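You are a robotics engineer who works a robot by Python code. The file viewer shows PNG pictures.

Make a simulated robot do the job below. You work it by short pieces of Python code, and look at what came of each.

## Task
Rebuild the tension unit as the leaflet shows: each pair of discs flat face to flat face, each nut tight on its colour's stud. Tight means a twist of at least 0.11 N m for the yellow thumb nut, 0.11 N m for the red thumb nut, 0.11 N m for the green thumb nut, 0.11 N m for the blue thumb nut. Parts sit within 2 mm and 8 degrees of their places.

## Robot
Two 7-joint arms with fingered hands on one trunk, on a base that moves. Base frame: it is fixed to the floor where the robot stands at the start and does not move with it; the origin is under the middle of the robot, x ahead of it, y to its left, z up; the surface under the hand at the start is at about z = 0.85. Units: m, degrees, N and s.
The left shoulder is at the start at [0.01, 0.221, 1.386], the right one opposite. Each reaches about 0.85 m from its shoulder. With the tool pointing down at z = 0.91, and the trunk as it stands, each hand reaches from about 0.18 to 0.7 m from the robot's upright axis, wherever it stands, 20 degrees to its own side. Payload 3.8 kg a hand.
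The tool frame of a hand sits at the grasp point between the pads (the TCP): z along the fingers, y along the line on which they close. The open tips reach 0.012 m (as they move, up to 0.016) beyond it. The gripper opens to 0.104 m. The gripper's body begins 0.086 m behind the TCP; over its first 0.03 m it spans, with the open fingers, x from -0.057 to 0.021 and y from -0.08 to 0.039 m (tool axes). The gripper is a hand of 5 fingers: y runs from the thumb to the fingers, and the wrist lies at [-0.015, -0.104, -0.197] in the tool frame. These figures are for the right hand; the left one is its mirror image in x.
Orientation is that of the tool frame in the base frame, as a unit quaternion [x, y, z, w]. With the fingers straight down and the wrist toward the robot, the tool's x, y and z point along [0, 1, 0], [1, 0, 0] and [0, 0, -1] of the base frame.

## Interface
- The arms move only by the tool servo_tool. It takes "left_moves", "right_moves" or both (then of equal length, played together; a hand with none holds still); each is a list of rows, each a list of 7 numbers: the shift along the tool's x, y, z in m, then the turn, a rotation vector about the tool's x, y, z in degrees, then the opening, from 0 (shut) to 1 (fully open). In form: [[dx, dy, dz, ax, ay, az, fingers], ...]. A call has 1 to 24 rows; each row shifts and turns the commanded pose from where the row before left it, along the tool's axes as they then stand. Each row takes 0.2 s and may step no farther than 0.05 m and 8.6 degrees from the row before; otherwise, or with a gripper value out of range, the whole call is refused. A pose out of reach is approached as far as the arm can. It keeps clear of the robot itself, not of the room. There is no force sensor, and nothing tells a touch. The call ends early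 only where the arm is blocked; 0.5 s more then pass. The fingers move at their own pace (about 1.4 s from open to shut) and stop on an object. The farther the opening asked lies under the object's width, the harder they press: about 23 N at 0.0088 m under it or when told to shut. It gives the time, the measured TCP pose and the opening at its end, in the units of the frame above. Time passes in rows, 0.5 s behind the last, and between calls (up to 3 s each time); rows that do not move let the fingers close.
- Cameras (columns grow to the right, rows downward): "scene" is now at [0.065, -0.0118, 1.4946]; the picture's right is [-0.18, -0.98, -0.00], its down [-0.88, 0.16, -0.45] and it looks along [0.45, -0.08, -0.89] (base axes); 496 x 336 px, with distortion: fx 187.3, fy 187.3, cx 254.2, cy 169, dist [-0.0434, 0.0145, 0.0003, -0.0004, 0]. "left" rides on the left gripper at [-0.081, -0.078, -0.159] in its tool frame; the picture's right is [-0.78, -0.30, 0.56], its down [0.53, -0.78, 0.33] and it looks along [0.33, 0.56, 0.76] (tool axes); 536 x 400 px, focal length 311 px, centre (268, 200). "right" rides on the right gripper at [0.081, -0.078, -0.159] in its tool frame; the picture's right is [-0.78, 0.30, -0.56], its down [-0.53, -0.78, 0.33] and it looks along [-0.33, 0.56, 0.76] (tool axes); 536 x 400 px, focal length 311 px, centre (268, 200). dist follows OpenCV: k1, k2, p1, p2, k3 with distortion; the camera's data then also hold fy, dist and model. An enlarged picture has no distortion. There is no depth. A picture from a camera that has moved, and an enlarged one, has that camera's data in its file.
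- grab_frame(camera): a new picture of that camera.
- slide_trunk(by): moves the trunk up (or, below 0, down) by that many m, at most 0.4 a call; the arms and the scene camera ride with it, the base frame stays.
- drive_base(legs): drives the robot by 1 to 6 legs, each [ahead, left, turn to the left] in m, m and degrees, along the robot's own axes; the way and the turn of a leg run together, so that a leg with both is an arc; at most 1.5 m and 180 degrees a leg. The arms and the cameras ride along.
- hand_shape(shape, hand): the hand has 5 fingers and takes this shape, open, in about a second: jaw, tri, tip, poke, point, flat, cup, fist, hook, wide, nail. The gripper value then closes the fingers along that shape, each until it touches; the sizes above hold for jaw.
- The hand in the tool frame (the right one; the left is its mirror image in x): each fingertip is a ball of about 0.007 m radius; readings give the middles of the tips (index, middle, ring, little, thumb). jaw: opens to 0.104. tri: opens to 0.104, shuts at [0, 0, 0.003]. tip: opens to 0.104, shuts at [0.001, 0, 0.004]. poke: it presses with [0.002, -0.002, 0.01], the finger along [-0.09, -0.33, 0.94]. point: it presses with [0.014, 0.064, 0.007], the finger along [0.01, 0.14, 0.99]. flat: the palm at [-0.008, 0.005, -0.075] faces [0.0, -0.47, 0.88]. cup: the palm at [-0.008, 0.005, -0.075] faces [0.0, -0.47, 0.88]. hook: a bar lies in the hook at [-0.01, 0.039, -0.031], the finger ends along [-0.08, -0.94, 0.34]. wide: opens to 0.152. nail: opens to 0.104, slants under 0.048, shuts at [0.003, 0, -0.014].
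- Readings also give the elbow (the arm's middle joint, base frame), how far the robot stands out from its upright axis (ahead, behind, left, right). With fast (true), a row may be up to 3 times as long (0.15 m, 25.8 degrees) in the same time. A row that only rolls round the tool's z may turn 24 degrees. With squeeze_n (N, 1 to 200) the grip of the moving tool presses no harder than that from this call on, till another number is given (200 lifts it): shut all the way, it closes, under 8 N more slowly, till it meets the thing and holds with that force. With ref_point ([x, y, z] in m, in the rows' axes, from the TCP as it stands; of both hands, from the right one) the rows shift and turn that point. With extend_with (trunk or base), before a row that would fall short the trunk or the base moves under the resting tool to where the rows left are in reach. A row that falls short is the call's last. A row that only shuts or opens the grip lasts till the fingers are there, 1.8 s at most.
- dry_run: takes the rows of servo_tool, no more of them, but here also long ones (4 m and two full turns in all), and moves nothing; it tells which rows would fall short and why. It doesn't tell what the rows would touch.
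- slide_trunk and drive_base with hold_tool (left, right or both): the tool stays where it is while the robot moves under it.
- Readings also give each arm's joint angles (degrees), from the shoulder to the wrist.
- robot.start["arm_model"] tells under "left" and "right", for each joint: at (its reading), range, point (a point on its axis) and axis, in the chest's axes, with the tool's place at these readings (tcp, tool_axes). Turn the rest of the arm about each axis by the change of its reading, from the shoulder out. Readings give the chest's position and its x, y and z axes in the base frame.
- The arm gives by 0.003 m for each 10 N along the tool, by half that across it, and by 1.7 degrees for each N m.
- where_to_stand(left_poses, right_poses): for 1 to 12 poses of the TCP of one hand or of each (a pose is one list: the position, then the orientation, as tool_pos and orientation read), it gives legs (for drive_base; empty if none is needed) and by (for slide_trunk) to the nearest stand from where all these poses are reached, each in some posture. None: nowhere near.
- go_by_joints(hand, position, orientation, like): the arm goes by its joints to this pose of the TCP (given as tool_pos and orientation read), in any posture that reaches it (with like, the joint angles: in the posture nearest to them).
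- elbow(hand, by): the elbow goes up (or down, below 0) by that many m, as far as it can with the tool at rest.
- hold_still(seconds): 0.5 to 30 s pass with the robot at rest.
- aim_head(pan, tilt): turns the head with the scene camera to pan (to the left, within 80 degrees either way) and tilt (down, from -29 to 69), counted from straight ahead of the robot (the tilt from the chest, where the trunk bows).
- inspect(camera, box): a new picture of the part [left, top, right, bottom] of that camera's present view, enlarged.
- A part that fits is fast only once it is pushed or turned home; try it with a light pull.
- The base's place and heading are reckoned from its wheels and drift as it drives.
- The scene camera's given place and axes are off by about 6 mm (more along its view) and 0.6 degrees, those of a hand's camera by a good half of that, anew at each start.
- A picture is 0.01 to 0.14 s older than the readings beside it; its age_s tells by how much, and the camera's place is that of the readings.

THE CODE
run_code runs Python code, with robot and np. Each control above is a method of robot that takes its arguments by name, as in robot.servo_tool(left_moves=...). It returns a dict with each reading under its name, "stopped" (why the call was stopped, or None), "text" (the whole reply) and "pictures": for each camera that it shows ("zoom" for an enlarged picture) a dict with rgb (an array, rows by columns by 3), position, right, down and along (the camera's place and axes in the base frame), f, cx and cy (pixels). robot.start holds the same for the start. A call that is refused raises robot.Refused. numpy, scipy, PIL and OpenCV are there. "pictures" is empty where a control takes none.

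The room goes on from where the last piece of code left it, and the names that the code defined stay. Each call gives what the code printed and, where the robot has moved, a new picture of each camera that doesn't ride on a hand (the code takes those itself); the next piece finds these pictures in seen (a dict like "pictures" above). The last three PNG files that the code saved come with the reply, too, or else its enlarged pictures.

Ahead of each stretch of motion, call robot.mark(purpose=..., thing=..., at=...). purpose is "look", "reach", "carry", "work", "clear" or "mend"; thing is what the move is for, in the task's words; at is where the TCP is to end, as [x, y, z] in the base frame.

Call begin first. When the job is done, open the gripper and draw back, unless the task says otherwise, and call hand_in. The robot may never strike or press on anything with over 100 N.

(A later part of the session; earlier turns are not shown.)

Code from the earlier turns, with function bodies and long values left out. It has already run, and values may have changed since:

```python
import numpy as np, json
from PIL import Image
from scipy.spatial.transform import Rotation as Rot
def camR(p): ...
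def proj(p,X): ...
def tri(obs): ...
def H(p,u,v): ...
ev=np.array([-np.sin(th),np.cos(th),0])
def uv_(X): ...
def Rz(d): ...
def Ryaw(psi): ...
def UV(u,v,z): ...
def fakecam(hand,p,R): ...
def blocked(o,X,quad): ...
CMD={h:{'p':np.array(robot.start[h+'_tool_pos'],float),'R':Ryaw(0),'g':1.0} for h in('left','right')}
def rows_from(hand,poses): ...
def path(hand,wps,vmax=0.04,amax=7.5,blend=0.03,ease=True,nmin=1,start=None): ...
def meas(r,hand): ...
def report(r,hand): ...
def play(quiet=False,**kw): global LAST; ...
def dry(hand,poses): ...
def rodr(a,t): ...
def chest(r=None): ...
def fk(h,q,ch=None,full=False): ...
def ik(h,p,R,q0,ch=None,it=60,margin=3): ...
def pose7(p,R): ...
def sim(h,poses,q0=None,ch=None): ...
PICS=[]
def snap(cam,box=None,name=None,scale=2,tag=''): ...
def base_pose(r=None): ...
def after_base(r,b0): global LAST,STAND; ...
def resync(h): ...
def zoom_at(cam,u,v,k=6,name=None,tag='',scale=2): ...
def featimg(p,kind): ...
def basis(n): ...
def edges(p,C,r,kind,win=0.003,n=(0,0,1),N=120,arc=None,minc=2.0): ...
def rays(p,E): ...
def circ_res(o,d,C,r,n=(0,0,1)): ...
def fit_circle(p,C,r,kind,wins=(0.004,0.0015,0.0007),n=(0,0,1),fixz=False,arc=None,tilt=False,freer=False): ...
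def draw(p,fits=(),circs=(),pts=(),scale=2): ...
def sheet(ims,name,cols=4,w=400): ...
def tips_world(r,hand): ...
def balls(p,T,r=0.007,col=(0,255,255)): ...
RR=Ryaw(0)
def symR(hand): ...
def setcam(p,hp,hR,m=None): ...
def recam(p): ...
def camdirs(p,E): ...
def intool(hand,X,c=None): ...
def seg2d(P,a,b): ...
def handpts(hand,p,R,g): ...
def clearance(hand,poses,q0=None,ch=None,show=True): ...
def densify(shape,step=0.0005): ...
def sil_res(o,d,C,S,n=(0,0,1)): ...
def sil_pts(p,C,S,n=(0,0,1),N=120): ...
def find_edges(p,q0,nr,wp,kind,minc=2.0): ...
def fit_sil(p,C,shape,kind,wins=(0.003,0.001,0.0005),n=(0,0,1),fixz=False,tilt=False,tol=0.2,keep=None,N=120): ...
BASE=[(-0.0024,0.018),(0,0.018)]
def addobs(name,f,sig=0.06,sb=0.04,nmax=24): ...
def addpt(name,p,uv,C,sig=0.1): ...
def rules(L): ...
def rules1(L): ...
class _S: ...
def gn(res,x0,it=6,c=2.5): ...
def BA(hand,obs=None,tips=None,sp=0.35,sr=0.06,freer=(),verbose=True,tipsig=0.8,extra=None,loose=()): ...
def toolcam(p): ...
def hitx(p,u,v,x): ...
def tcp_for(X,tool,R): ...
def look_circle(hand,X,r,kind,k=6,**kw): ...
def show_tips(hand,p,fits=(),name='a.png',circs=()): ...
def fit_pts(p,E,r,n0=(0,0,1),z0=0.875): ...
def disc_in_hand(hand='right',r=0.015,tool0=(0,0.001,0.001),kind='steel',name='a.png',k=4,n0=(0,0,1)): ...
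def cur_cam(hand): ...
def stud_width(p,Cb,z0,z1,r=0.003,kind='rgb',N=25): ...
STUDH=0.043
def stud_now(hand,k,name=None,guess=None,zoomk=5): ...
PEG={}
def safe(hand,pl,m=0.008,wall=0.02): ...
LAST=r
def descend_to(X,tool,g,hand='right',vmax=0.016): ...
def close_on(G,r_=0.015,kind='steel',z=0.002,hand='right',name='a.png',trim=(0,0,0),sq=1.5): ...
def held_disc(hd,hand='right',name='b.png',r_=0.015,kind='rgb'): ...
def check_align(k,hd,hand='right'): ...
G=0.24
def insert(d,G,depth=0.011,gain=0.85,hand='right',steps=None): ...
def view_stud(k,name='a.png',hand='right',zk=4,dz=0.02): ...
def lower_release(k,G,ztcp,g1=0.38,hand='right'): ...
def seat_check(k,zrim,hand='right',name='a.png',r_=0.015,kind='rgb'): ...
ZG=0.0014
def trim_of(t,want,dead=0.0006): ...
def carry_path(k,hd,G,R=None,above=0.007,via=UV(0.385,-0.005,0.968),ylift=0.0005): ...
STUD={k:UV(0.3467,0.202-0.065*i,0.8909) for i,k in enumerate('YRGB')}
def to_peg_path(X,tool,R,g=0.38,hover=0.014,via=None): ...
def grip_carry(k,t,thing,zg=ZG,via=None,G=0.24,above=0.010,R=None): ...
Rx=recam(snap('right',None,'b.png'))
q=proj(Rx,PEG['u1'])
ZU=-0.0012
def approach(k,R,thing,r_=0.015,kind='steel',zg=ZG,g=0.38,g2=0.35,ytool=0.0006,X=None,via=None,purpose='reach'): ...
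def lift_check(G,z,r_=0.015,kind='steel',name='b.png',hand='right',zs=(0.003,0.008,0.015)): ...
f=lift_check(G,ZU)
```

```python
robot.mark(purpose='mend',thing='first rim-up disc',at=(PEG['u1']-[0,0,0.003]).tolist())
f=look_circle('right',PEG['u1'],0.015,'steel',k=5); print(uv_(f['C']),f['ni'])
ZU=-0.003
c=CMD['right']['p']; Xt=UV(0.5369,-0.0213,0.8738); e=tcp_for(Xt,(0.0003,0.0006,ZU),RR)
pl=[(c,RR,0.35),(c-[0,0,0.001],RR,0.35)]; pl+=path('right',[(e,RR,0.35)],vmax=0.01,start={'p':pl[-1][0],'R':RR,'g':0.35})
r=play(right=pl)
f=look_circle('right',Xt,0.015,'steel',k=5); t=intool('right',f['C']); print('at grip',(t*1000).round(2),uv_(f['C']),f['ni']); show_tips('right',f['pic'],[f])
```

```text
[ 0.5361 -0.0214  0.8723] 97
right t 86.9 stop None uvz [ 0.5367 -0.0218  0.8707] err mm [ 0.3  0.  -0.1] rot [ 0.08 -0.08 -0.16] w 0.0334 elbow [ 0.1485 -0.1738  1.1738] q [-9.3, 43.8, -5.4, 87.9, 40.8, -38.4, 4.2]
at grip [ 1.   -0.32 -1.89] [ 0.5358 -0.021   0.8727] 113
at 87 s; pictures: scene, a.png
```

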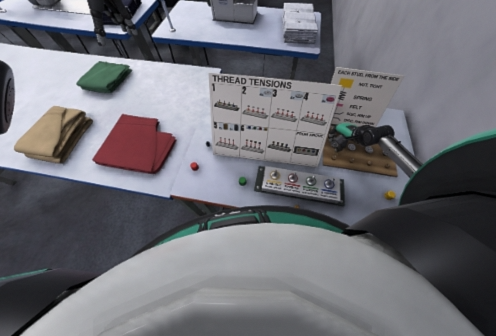

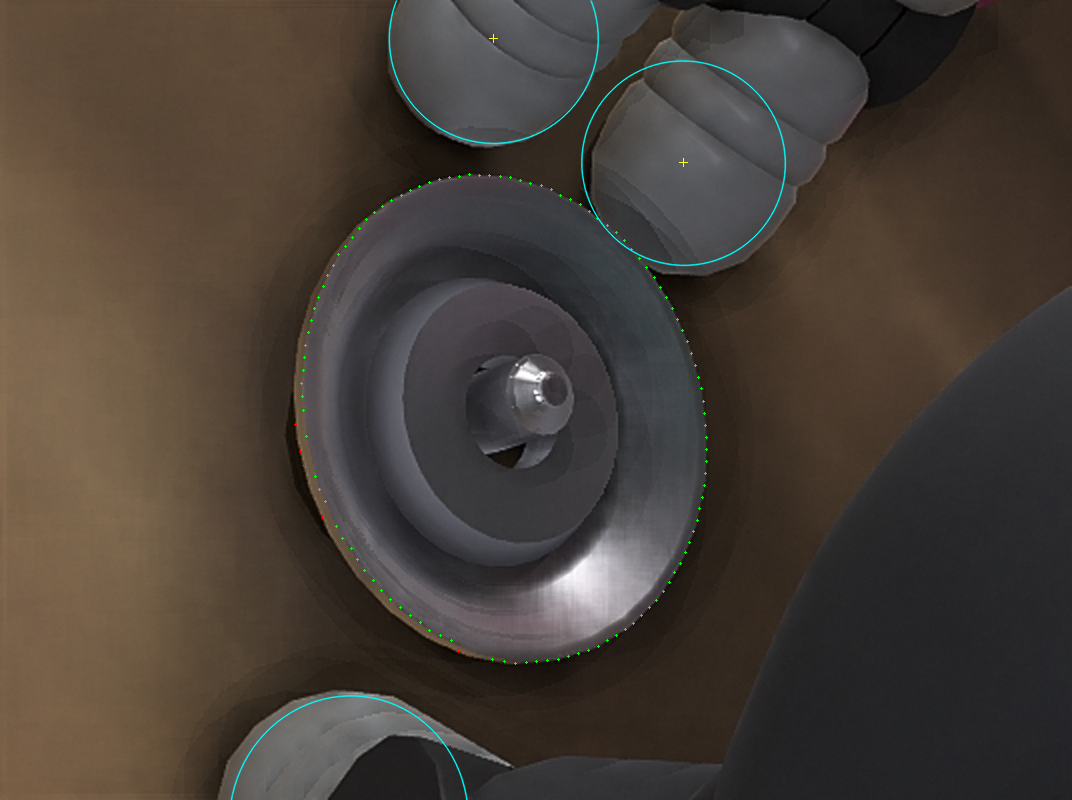

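```python
GU=0.21
f=close_on(GU,z=-0.003,trim=(0.0005,0,0.001),sq=3)
```

```text
right t 87.9 stop None uvz [ 0.5366 -0.022   0.8704] err mm [ 0.3 -0.7  0.6] rot [ 0.   -0.16 -0.16] w 0.0264 elbow [ 0.1483 -0.1729  1.1718] q [-9.4, 43.8, -5.3, 88.0, 40.7, -38.3, 4.3]
[[0.0094, 0.0222, 0.0042], [-0.0082, 0.0206, 0.0045], [-0.0249, -0.0058, -0.0596], [-0.0367, -0.0074, -0.0659], [-0.0001, -0.0179, 0.0028]]
in tool mm [ 1.28  1.51 -2.5 ] n tool [-0.004  0.011 -1.   ] tilt 0.7 ni 105 rms 0.042
at 88 s; pictures: scene, a.png
```

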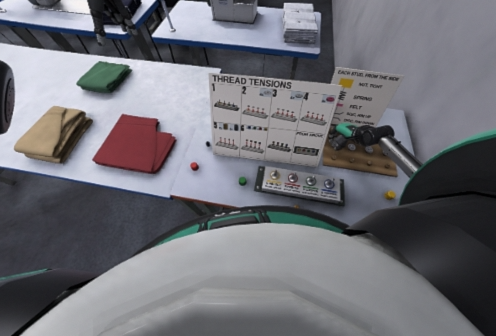

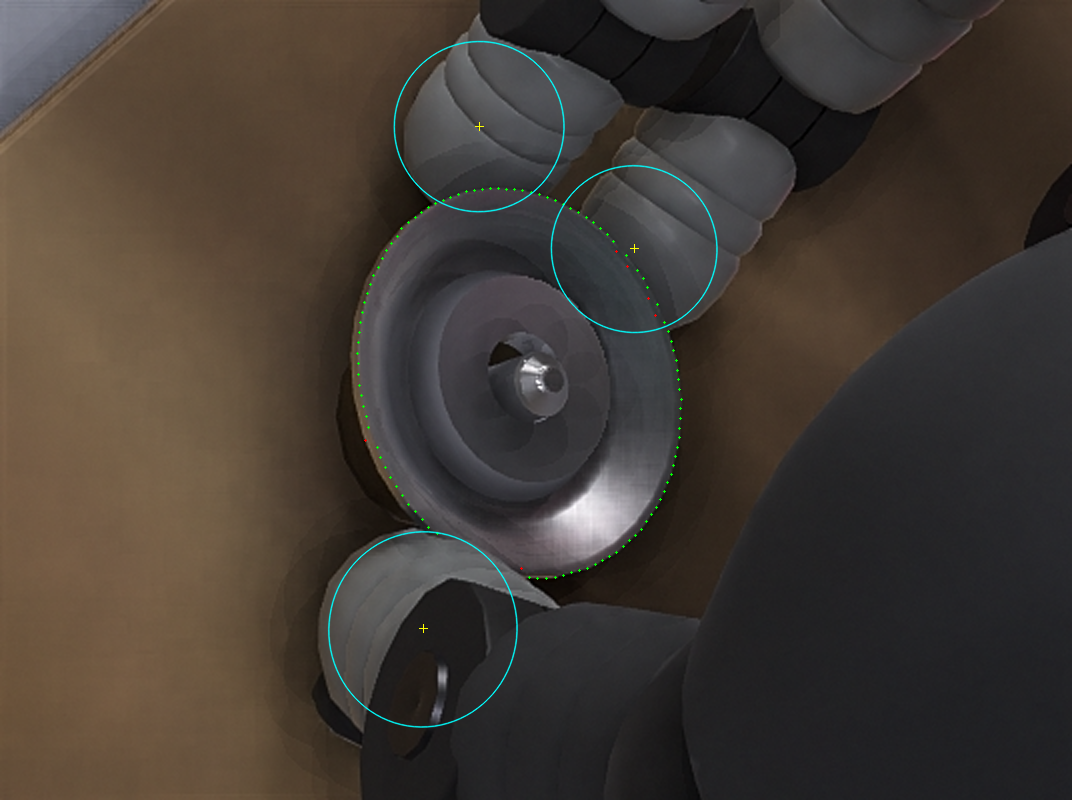

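```python
c=CMD['right']['p']+RR@np.array([0.0005,0.0003,0])
r=play(right=[(c+[0,0,0.001],RR,GU),(c+[0,0,0.002],RR,GU)]); print(r['right_fingertips'])
f=disc_in_hand('right',0.015,(0.001,0.001,-0.002))
```

```text
right t 88.8 stop None uvz [ 0.5364 -0.0221  0.8708] err mm [ 0.  -1.4 -1. ] rot [ 0.    0.   -0.24] w 0.0223 elbow [ 0.1498 -0.1758  1.1717] q [-9.3, 43.7, -5.4, 88.0, 40.5, -38.6, 4.4]
[[0.0095, 0.0177, 0.0044], [-0.0088, 0.0174, 0.0039], [-0.0252, -0.0056, -0.061], [-0.0367, -0.0074, -0.0659], [0.0002, -0.0172, 0.0025]]
in tool mm [ 0.68  1.4  -3.5 ] n tool [-0.086  0.026 -0.996] tilt 5.2 ni 89 rms 0.05
at 89 s; pictures: scene, a.png
```

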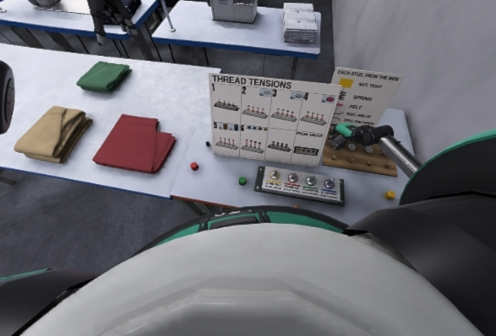

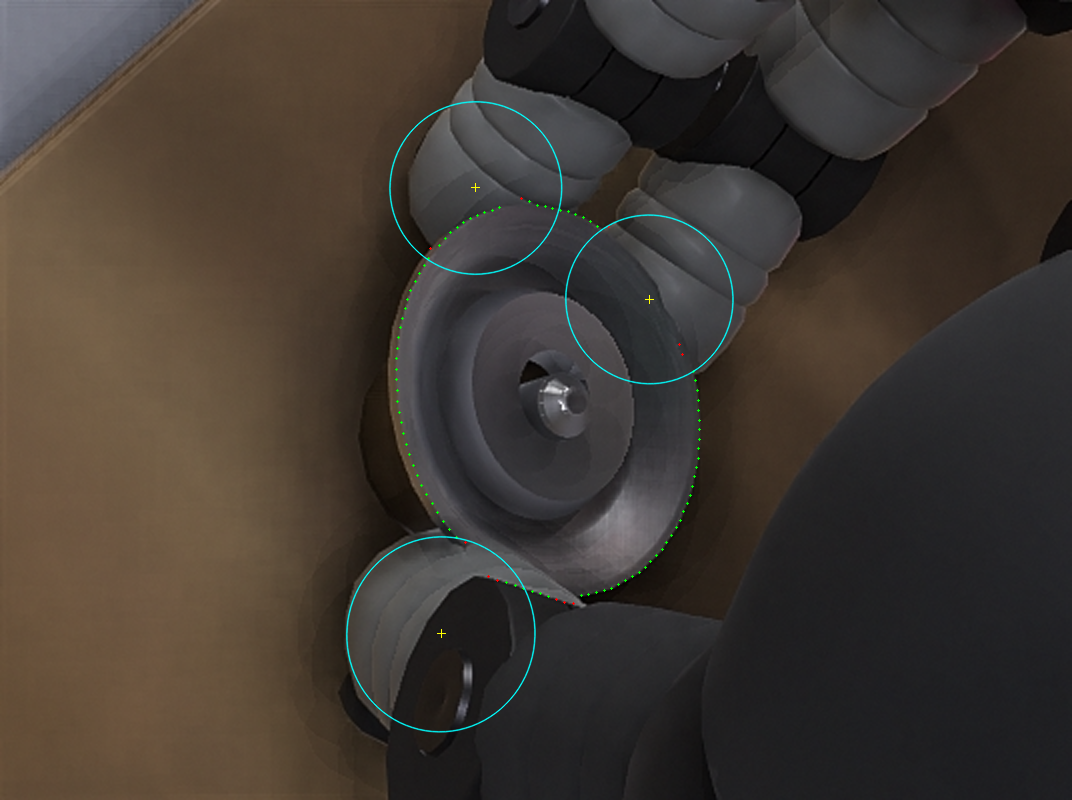

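```python
robot.mark(purpose='carry',thing='rim-up disc to the yellow stud',at=(STUD['Y']+[0,0,0.02]).tolist())
c=CMD['right']['p']+RR@np.array([0,-0.0007,0])
r=play(right=[(c+[0,0,dz],RR,GU) for dz in (0.003,0.008,0.014)]); print(r['right_fingertips'])
f=disc_in_hand('right',0.015,(0.0007,0.0014,-0.0035),n0=f['n'])
```

```text
right t 89.9 stop None uvz [ 0.5366 -0.0208  0.8874] err mm [0.9 0.2 1.6] rot [ 0.   -0.16 -0.16] w 0.021 elbow [ 0.1467 -0.1791  1.1735] q [-10.5, 44.8, -4.0, 91.0, 40.4, -40.3, 5.8]
[[0.0095, 0.0177, 0.0044], [-0.0088, 0.0174, 0.0039], [-0.0248, -0.006, -0.0577], [-0.0356, -0.0081, -0.0638], [0.0004, -0.0173, 0.0034]]
in tool mm [-0.38  2.41 -3.84] n tool [-0.084 -0.126 -0.988] tilt 8.7 ni 83 rms 0.056
at 90 s; pictures: scene, a.png
```

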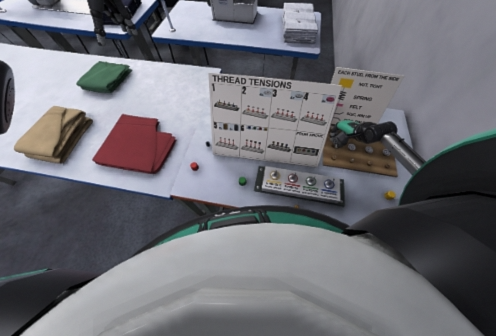

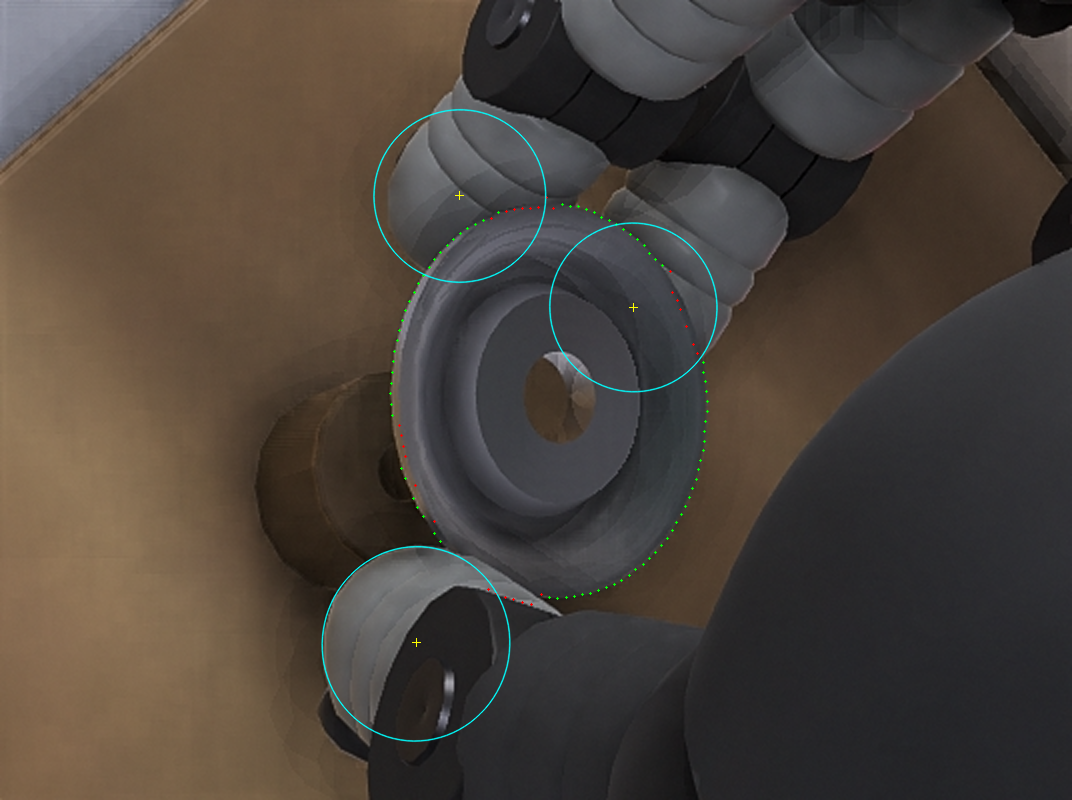

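```python
# hub geometry from the flat picture
pf=[q for q in PICS if q['cam']=='right'][-4]; pf=recam(pf)
f0=fit_circle(pf,UV(0.5358,-0.021,0.8727),0.015,'steel')
for r0 in (0.008,):
    fh=fit_circle(pf,f0['C'],r0,'rgb',wins=(0.0006,0.0004),freer=True,fixz=True); print('hub',(fh['C']-f0['C'])*1000,fh['r'],fh['ni'],fh['rms'])
def carry2(k,hd,G,R=None,above=0.011,via=UV(0.385,-0.005,0.968),vmax=0.035):
    c=CMD['right']['p']; R0=CMD['right']['R']; R=R0 if R is None else R
    tp=tcp_for(STUD[k]+[0,0,STUDH+above],hd,R)
    w=[(np.r_[c[:2],max(c[2]+0.045,0.935)],R0,G)]+([(via,R,G)] if via is not None else [])+[(tp+[0,0,0.026],R,G),(tp+[0,0,0.002],R,G)]
    pl=path('right',w,vmax=vmax,blend=0.02)+[(tp,R,G)]; safe('right',pl); play(right=pl)
def held_up(hd,n0,name='b.png',hand='right'):
    c=CMD[hand]; X=c['p']+c['R']@hd; q=proj(cur_cam(hand),X); p=recam(zoom_at(hand,*q,6))
    f1=fit_circle(p,X,0.015,'rgb',wins=(0.001,0.0005),tilt=True,n=n0)
    fh=fit_circle(p,f1['C'],0.008,'rgb',wins=(0.0008,0.0004),tilt=True,n=f1['n'])
    for nm,f in(('rim',f1),('hub',fh)): print(nm,(intool(hand,f['C'])*1000).round(2),(c['R'].T@f['n']).round(3),round(float(np.degrees(np.arccos(f['n'][2]))),1),f['ni'],round(f['rms'],3))
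    Image.fromarray(draw(p,[f1,fh],circs=[(f1['C'],0.0036,f1['n']),(f1['C']-0.004*f1['n'],0.0036,f1['n'],(255,0,255))])).save(name); return f1,fh
hd=intool('right',f['C']); n0=f['n']
carry2('Y',hd,GU)
fs=stud_now('right','Y','a.png'); f1,fh=held_up(hd,n0)
print('stud top in tool',intool('right',fs['C']+[0,0,STUDH])*1000)
```

```text
hub [-0.0004 -0.0096  0.    ] 0.007991922518019272 112 0.03839751064002474
right clear {'wall': (0.096, 5, 38), 'L1': (0.029, 3, 6), 'L2': (0.086, 0, 1), 'ik': 0} q end [-23.  21. -23. 128. -11. -67.  33.]
right t 93.5 stop None uvz [0.3462 0.2019 0.94  ] err mm [ 1.9  0.4 -1.1] rot [ 0.08 -0.08 -0.16] w 0.0211 elbow [ 0.0318 -0.0926  1.1187] q [-23.4, 18.6, -21.6, 127.3, -11.2, -66.0, 31.2]
stud Y [0.346  0.201  0.8909] ni 95 rms 0.049 vs map [-0.7 -1.   0. ]
rim [-1.09  2.89 -3.06] [-0.103 -0.143 -0.984] 10.1 96 0.059
hub [-0.78  2.59 -3.68] [-0.108 -0.141 -0.984] 10.2 111 0.033
stud top in tool [-1.0983  1.4489  7.152 ]
at 94 s; pictures: scene, a.png, b.png
```

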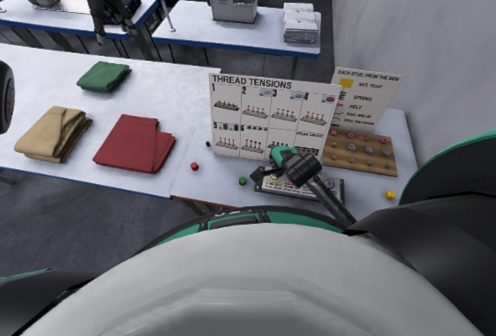

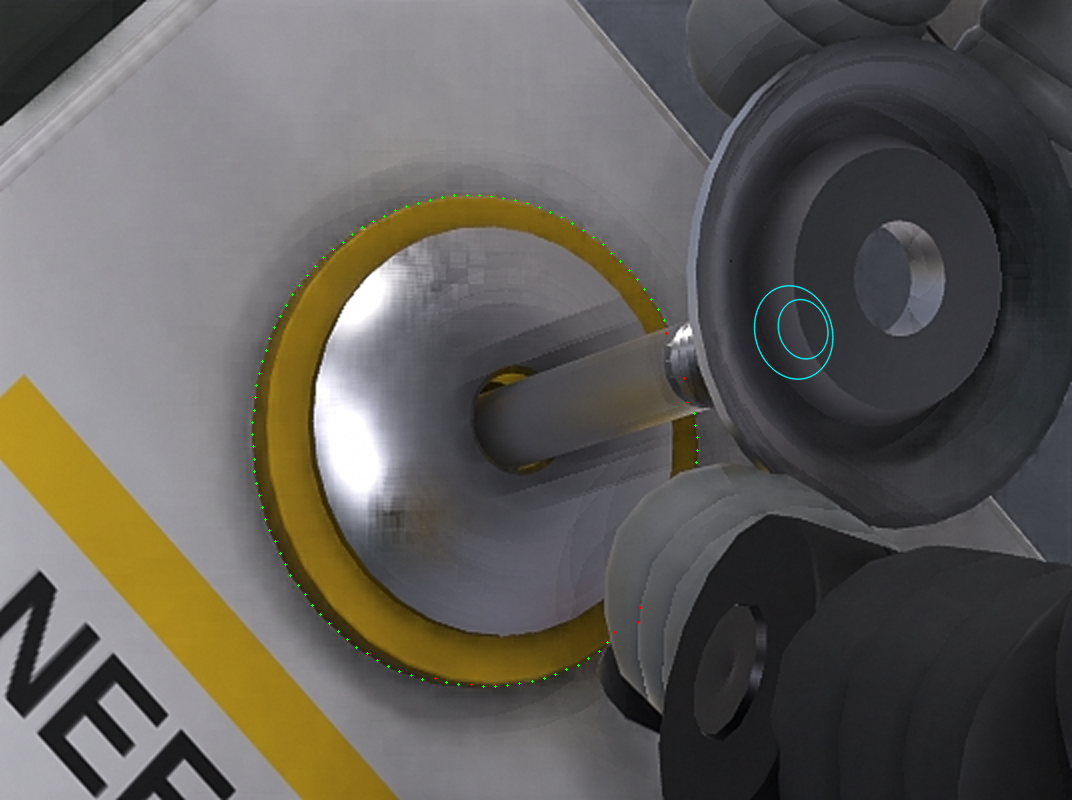

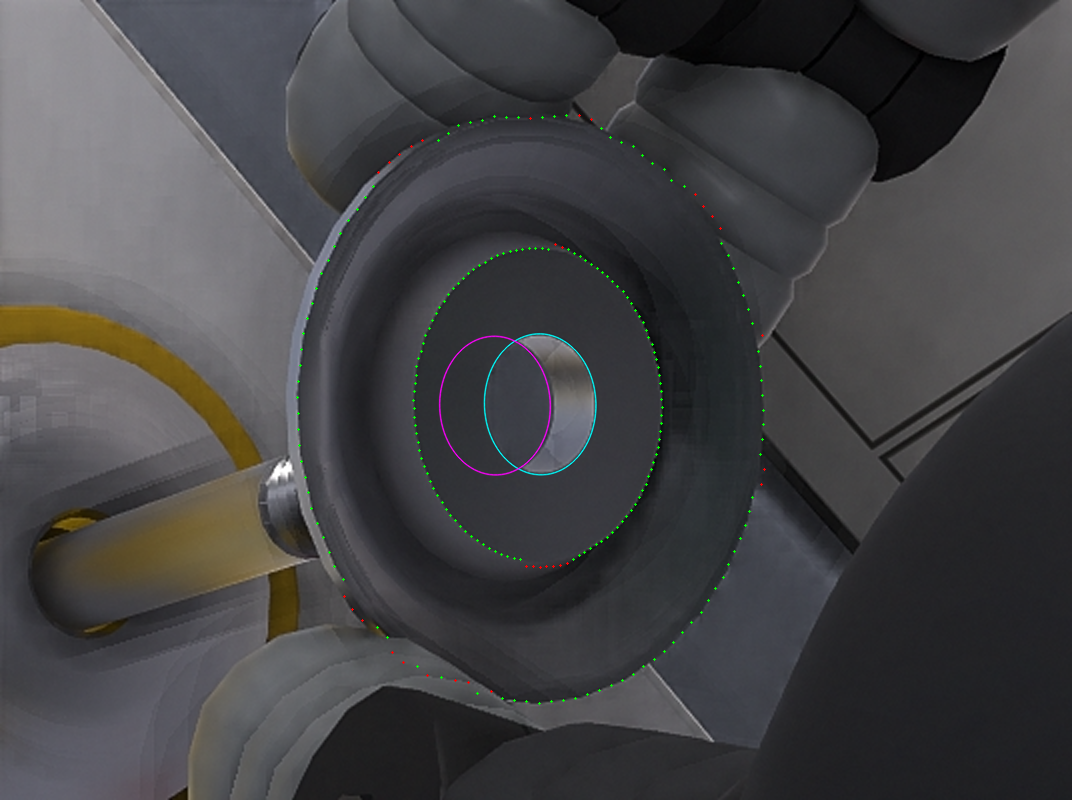

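```python
def level_to(top,fh,G,frac=0.8,gap=0.0035,hand='right',thick=0.004):
    c=CMD[hand]; n=fh['n']; ax=np.cross(n,[0,0,1]); ang=np.arcsin(np.linalg.norm(ax))
    dR=Rot.from_rotvec(ax/np.linalg.norm(ax)*ang*frac).as_matrix() if ang>np.radians(4) else np.eye(3)
    R=dR@c['R']; hb=intool(hand,fh['C']-0.75*thick*n); e=tcp_for(top+[0,0,gap+0.25*thick],hb,R)
    hd=intool(hand,fh['C']); nt=c['R'].T@n
    play(**{hand:path(hand,[(e,R,G)],vmax=0.004,amax=3.5,ease=False,nmin=2)}); return hd,R@nt
hd,n0=level_to(fs['C']+[0,0,STUDH],fh,GU)
fs=stud_now('right','Y','a.png'); f1,fh=held_up(hd,n0)
dw=fs['C']+[0,0,STUDH]-(fh['C']-0.003*fh['n']); print('stud top - hole (world mm)',dw*1000)
```

```text
right t 94.6 stop None uvz [0.3448 0.2014 0.9382] err mm [1.8 1.1 0.2] rot [-0.05  0.01  0.33] w 0.0211 elbow [ 0.0545 -0.0724  1.1092] q [-17.3, 17.0, -24.2, 125.0, -11.1, -77.4, 28.2]
stud Y [0.346  0.2016 0.89  ] ni 111 rms 0.04 vs map [-0.7 -0.4 -0.9]
rim [-1.01  2.88 -3.16] [-0.104 -0.144 -0.984] 2.1 99 0.057
hub [-0.81  2.67 -3.57] [-0.109 -0.145 -0.983] 2.3 113 0.038
stud top - hole (world mm) [ 0.0549  0.6625 -5.3077]
at 95 s; pictures: scene, a.png, b.png
```

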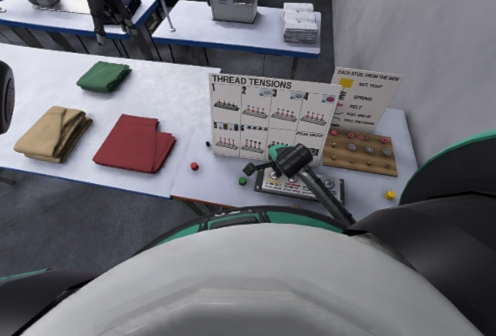

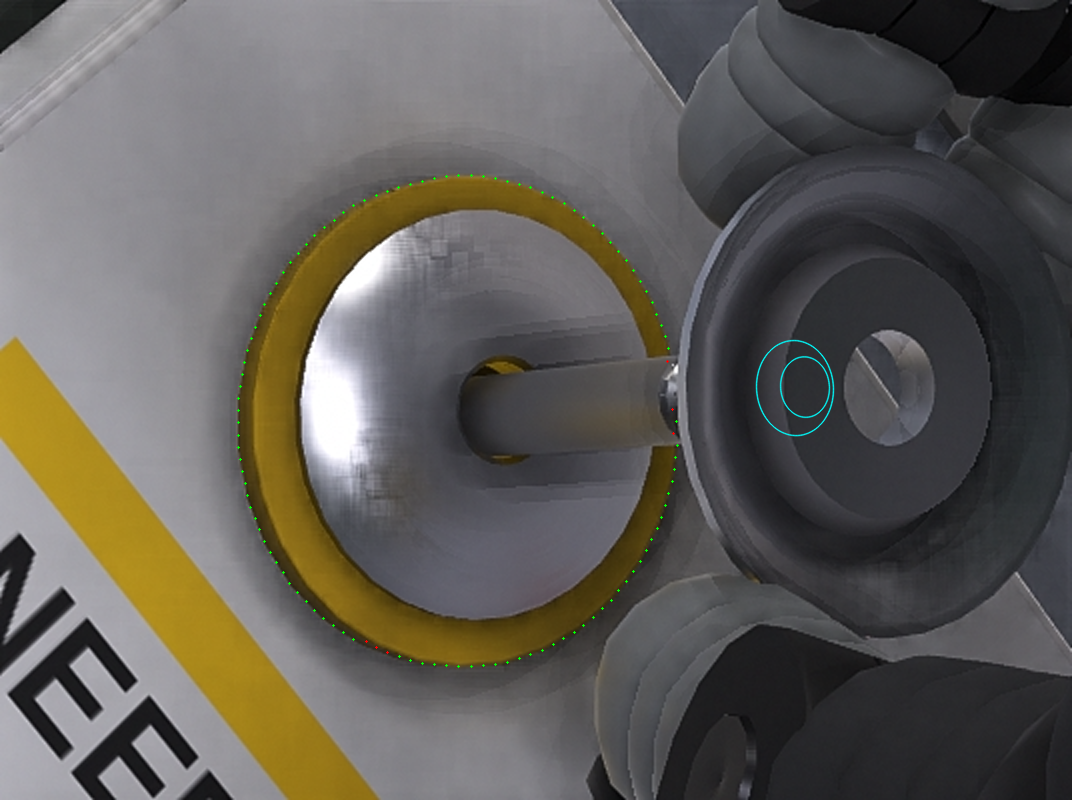

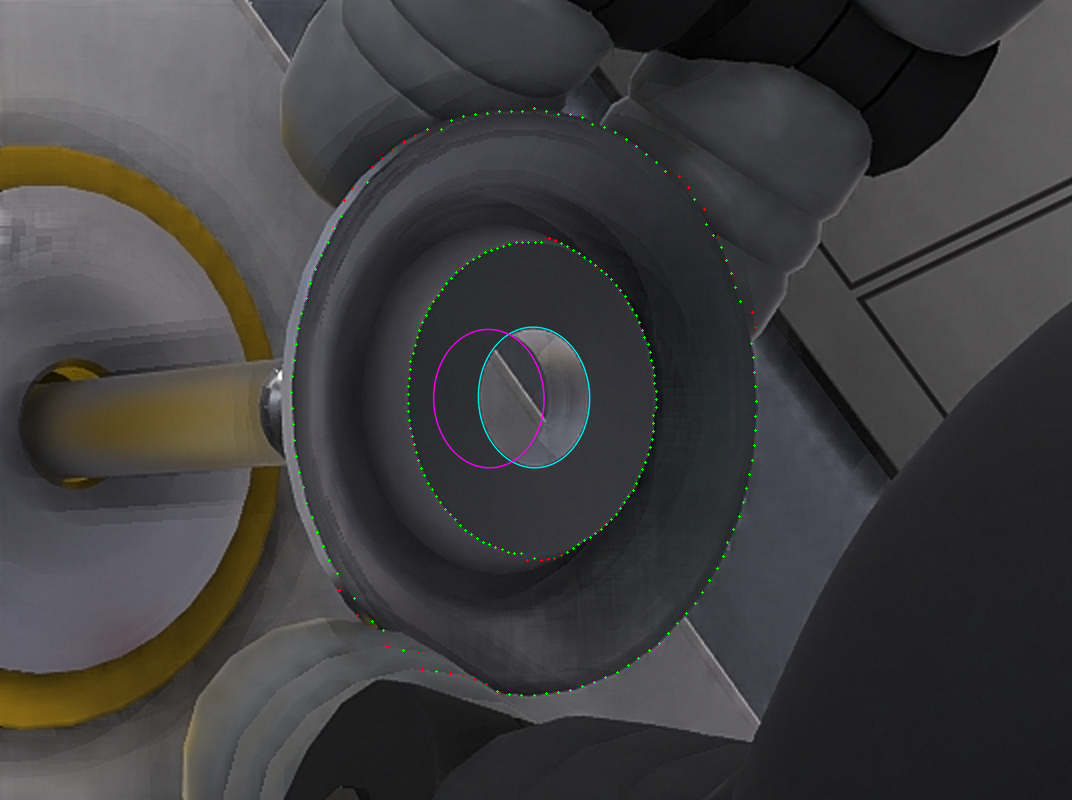

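```python
def insert_w(dw,G,depth=0.011,gain=0.7,hand='right',low=0.001):
    R=CMD[hand]['R']; c=CMD[hand]['p']+np.r_[dw[:2],0]*gain; gap=-dw[2]-low
    zs=[max(0,gap-0.003),max(0,gap-0.001),gap+0.002,gap+0.006,gap+depth]
    return play(**{hand:[(c-[0,0,z],R,G) for z in zs]})
r=insert_w(dw,GU); p=view_stud('Y')
```

```text
right t 96.0 stop None uvz [0.3417 0.199  0.9224] err mm [-1.2 -1.8 -0.3] rot [-0.05 -0.16  0.25] w 0.0211 elbow [ 0.0512 -0.0789  1.11  ] q [-18.0, 17.1, -24.3, 122.8, -11.6, -74.6, 29.0]
at 96 s; pictures: scene, a.png
```

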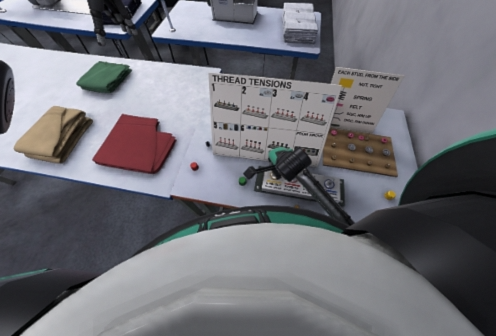

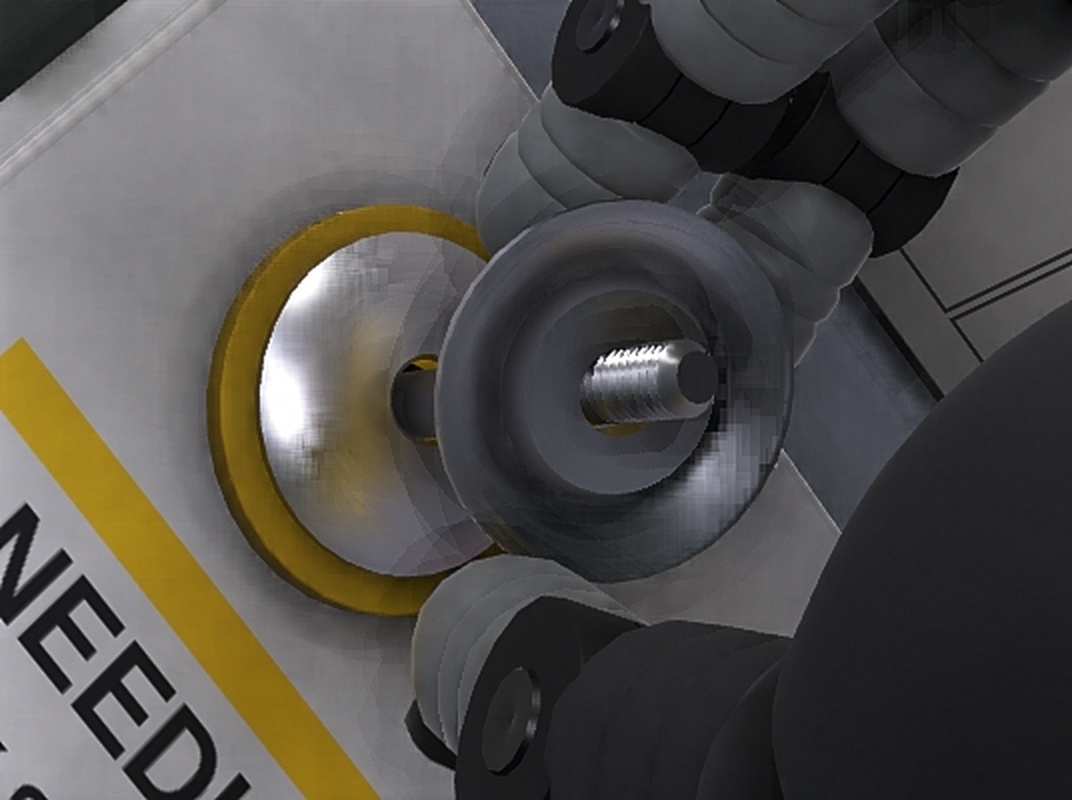

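```python
def lower_release(k,G,ztcp,g1=0.38,hand='right',shift=(0,0,0),R=None):
    c=CMD[hand]['p']+np.array(shift); R=CMD[hand]['R'] if R is None else R; e=np.r_[c[:2],STUD[k][2]+ztcp]
    pl=path(hand,[(e,R,G)],vmax=0.010,amax=4,ease=False)+[(e,R,(G+g1)/2),(e,R,g1)]
    return play(**{hand:pl})
r=lower_release('Y',GU,0.020,shift=UV(0.001,0.001,0)); seat_check('Y',0.008,r_=0.008,name='b.png')
```

```text
right t 97.5 stop None uvz [0.3449 0.2011 0.9111] err mm [ 1.  -0.7  0.2] rot [-0.05 -0.16  0.33] w 0.0391 elbow [ 0.0517 -0.0737  1.1101] q [-17.9, 16.7, -24.6, 120.5, -12.1, -72.6, 29.5]
base [0.347  0.2019 0.89  ] 81 part rel mm [-1.01  1.12  9.48] n [-0.055 -0.002  0.998] 85
at 98 s; pictures: scene, b.png
```

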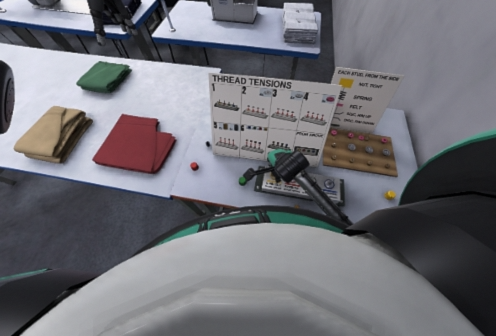

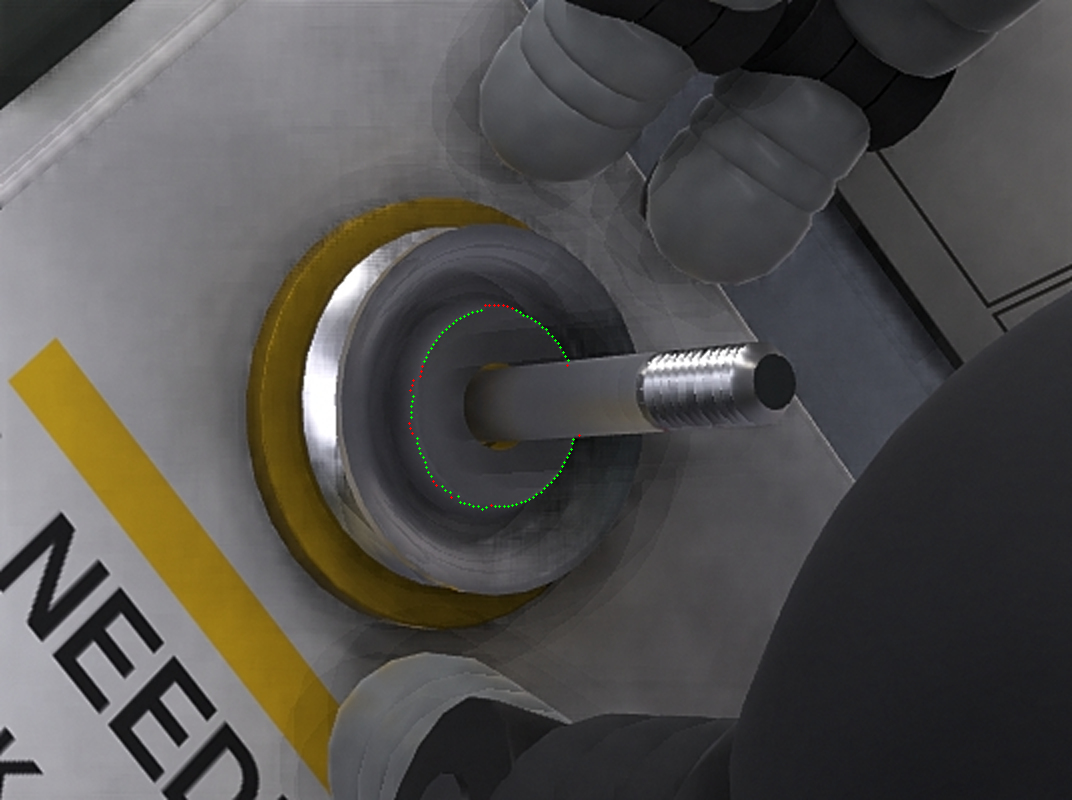

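```python
def seat_check(k,zrim,hand='right',name='b.png',r_=0.015,kind='rgb'):
    q=proj(cur_cam(hand),STUD[k]+[0,0,0.012]); p=recam(zoom_at(hand,*q,5))
    fb=fit_sil(p,STUD[k],BASE,'sat'); fd=fit_circle(p,fb['C']+[0,0,zrim],r_,kind,wins=(0.0008,0.0004),tilt=True)
    print('base',uv_(fb['C']),fb['ni'],'part rel mm',((fd['C']-fb['C'])*1000).round(2),'n',fd['n'].round(3),fd['ni'])
    Image.fromarray(draw(p,[fd])).save(name)
seat_check('Y',0.008)
for k in PEG:
    if k[0]=='u': PEG[k]=np.r_[PEG[k][:2],0.8737]
ZU=-0.0015; GU=0.22
def to_peg_path(X,tool,R,g=0.38,hover=0.014,via=None):
    c=CMD['right']['p']; gp=tcp_for(X,tool,R); R0=CMD['right']['R']
    w=[(np.r_[c[:2],0.968],R0,g)]
    if via is None and c@ev>0.04 and gp@ev>-0.12: via=UV(0.385,0.0,0.965)
    if via is not None: w.append((via,R,g))
    w+=[(gp+[0,0,0.06],R,g),(gp+[0,0,hover+0.002],R,g)]
    return path('right',w,vmax=0.042,blend=0.02)+[(gp+[0,0,hover],R,g)],gp
R10=Ryaw(-10)
t=approach('u2',R10,'second rim-up disc',zg=ZU,g2=0.34)
```

```text
base [0.347  0.2019 0.89  ] 81 part rel mm [-0.59  0.72  8.53] n [-0.014  0.021  1.   ] 106
right clear {'wall': (0.115, 10, 38), 'L1': (0.051, 7, 5), 'L2': (0.072, 14, 1), 'ik': 0.0001} q end [-17.  44.   6.  90.  40. -40.   8.]
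right t 100.9 stop None uvz [ 0.5368 -0.0927  0.8883] err mm [ 1.  -1.8  0.1] rot [0.18 0.15 0.02] w 0.0389 elbow [ 0.1243 -0.1851  1.1752] q [-16.0, 43.1, 6.6, 89.1, 40.4, -41.3, 6.6]
hover [ 0.5362 -0.0905  0.8742] map [ 0.5364 -0.0908  0.8737] 120 0.044
right t 102.2 stop None uvz [ 0.5379 -0.0917  0.8721] err mm [ 2.2 -1.  -0.4] rot [0.18 0.15 0.02] w 0.036 elbow [ 0.1294 -0.1771  1.1686] q [-14.5, 42.1, 5.0, 86.1, 40.2, -39.4, 5.5]
at grip [ 0.12 -0.36 -1.2 ] [ 0.5353 -0.0907  0.8737] 110
at 102 s; pictures: scene, b.png, a.png
```

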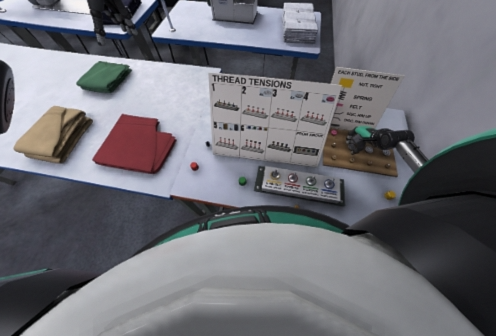

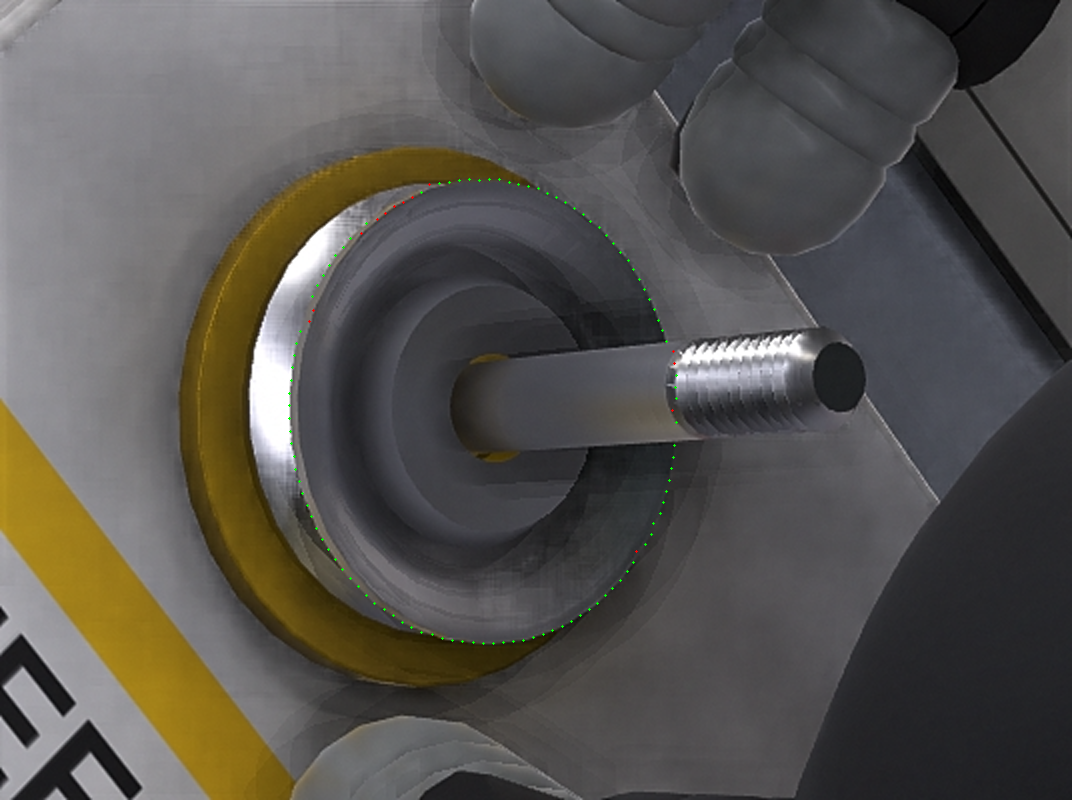

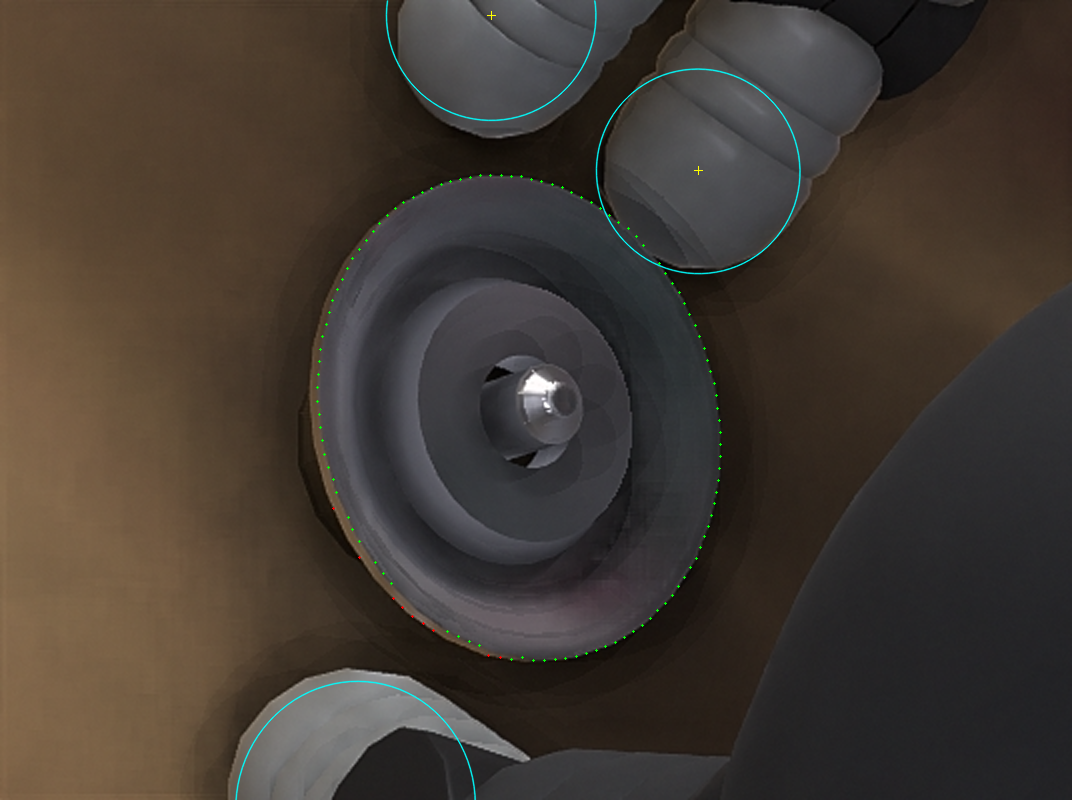

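```python
def grab_up(t,k,thing):
    f=close_on(GU,z=ZU,trim=trim_of(t,(0,0.0009,ZU),0.0006),sq=2.5)
    assert f is not None and f['n'][2]>np.cos(np.radians(8)) and f['ni']>55
    robot.mark(purpose='carry',thing=thing,at=(STUD[k]+[0,0,0.02]).tolist())
    c=CMD['right']['p']+0.0005*ev; R=CMD['right']['R']
    r=play(right=[(c+[0,0,dz],R,GU) for dz in (0.003,0.008,0.014)]); print(r['right_fingertips'])
    return disc_in_hand('right',0.015,intool('right',f['C']+[0,0,0.014]),name='b.png',n0=f['n'])
f=grab_up(t,'R','rim-up disc to the red stud')
```

```text
right t 103.6 stop None uvz [ 0.5343 -0.093   0.8722] err mm [-0.1 -2.  -0.3] rot [0.1  0.24 0.02] w 0.0228 elbow [ 0.1253 -0.1794  1.1706] q [-15.1, 42.1, 5.3, 86.6, 40.2, -39.4, 5.6]
[[0.0097, 0.0178, 0.0039], [-0.0091, 0.0175, 0.0043], [-0.0247, -0.0064, -0.0574], [-0.0359, -0.0078, -0.0637], [0.0006, -0.0178, 0.0023]]
in tool mm [-0.39  2.89 -3.33] n tool [-0.127 -0.101 -0.987] tilt 9.3 ni 87 rms 0.049
Traceback (most recent call last):
  File "code79", line 9, in <module>
    f=grab_up(t,'R','rim-up disc to the red stud')
  File "code79", line 4, in grab_up
    assert f is not None and f['n'][2]>np.cos(np.radians(8)) and f['ni']>55
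           ^^^^^^^^^^^^^^^^^^^^^^^^^^^^^^^^^^^^^^^^^^^^^^^^^^^^^^^^^^^^^^^^
AssertionError
at 104 s; pictures: scene, a.png
```

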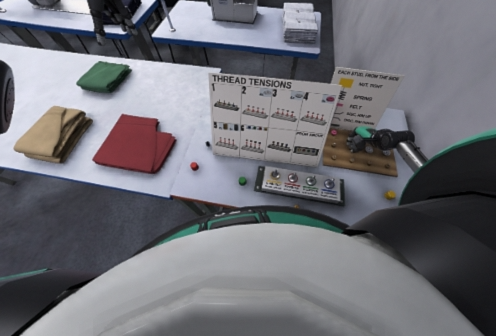

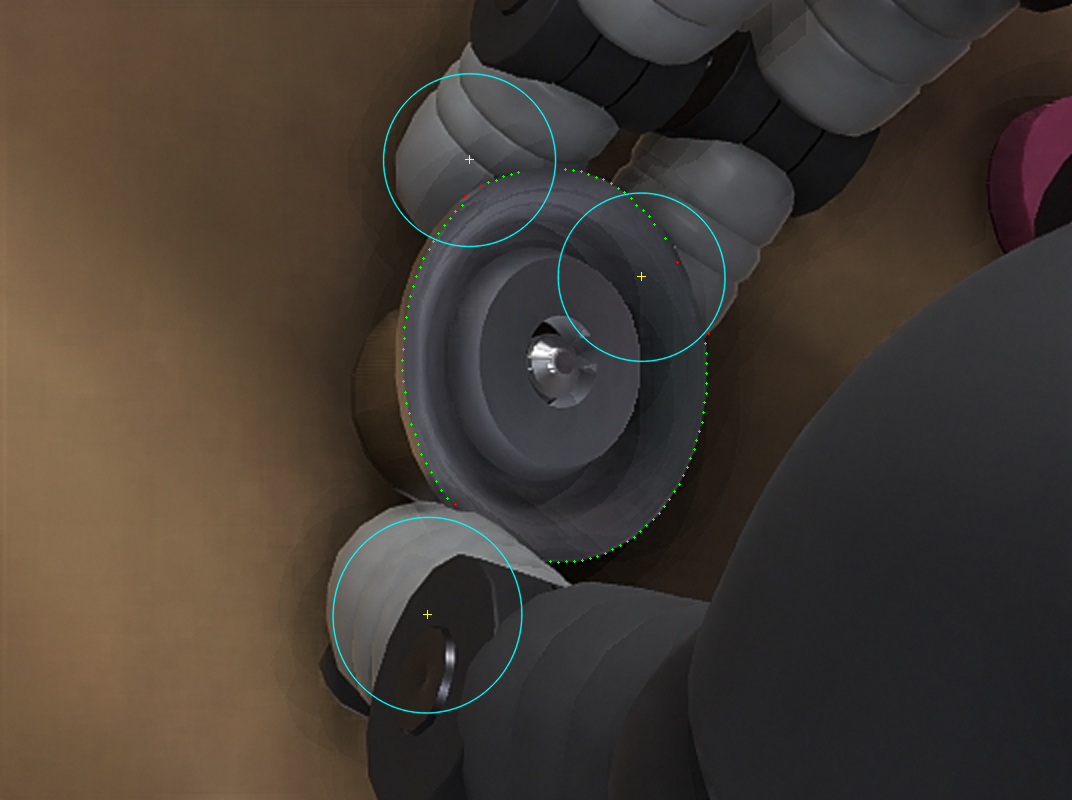

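```python
f=disc_in_hand('right',0.015,(-0.0004,0.0029,-0.0033),n0=R10@np.array([-0.127,-0.101,-0.987]))
def lift_up(f,k,thing):
    robot.mark(purpose='carry',thing=thing,at=(STUD[k]+[0,0,0.02]).tolist())
    c=CMD['right']['p']+0.0005*ev; R=CMD['right']['R']; hd=intool('right',f['C'])
    r=play(right=[(c+[0,0,dz],R,GU) for dz in (0.003,0.008,0.014)]); print(r['right_fingertips'])
    return held_up(hd,f['n'])
f1,fh=lift_up(f,'R','rim-up disc to the red stud')
```

```text
in tool mm [-0.41  2.9  -3.27] n tool [-0.126 -0.101 -0.987] tilt 9.3 ni 88 rms 0.043
right t 104.7 stop None uvz [ 0.5356 -0.0907  0.888 ] err mm [ 1.2 -0.2  1.5] rot [0.1  0.24 0.02] w 0.0242 elbow [ 0.1238 -0.1831  1.1734] q [-16.2, 43.0, 6.6, 89.4, 40.0, -41.4, 6.9]
[[0.0097, 0.0178, 0.0039], [-0.0091, 0.0175, 0.0043], [-0.0251, -0.0071, -0.0551], [-0.0363, -0.0086, -0.0613], [-0.0002, -0.0203, 0.0028]]
rim [-3.6   4.77  0.84] [-0.04  -0.131 -0.991] 7.9 36 0.085
hub [-2.57  4.02 -0.26] [-0.079 -0.054 -0.995] 5.5 28 0.074
at 105 s; pictures: scene, a.png, b.png
```

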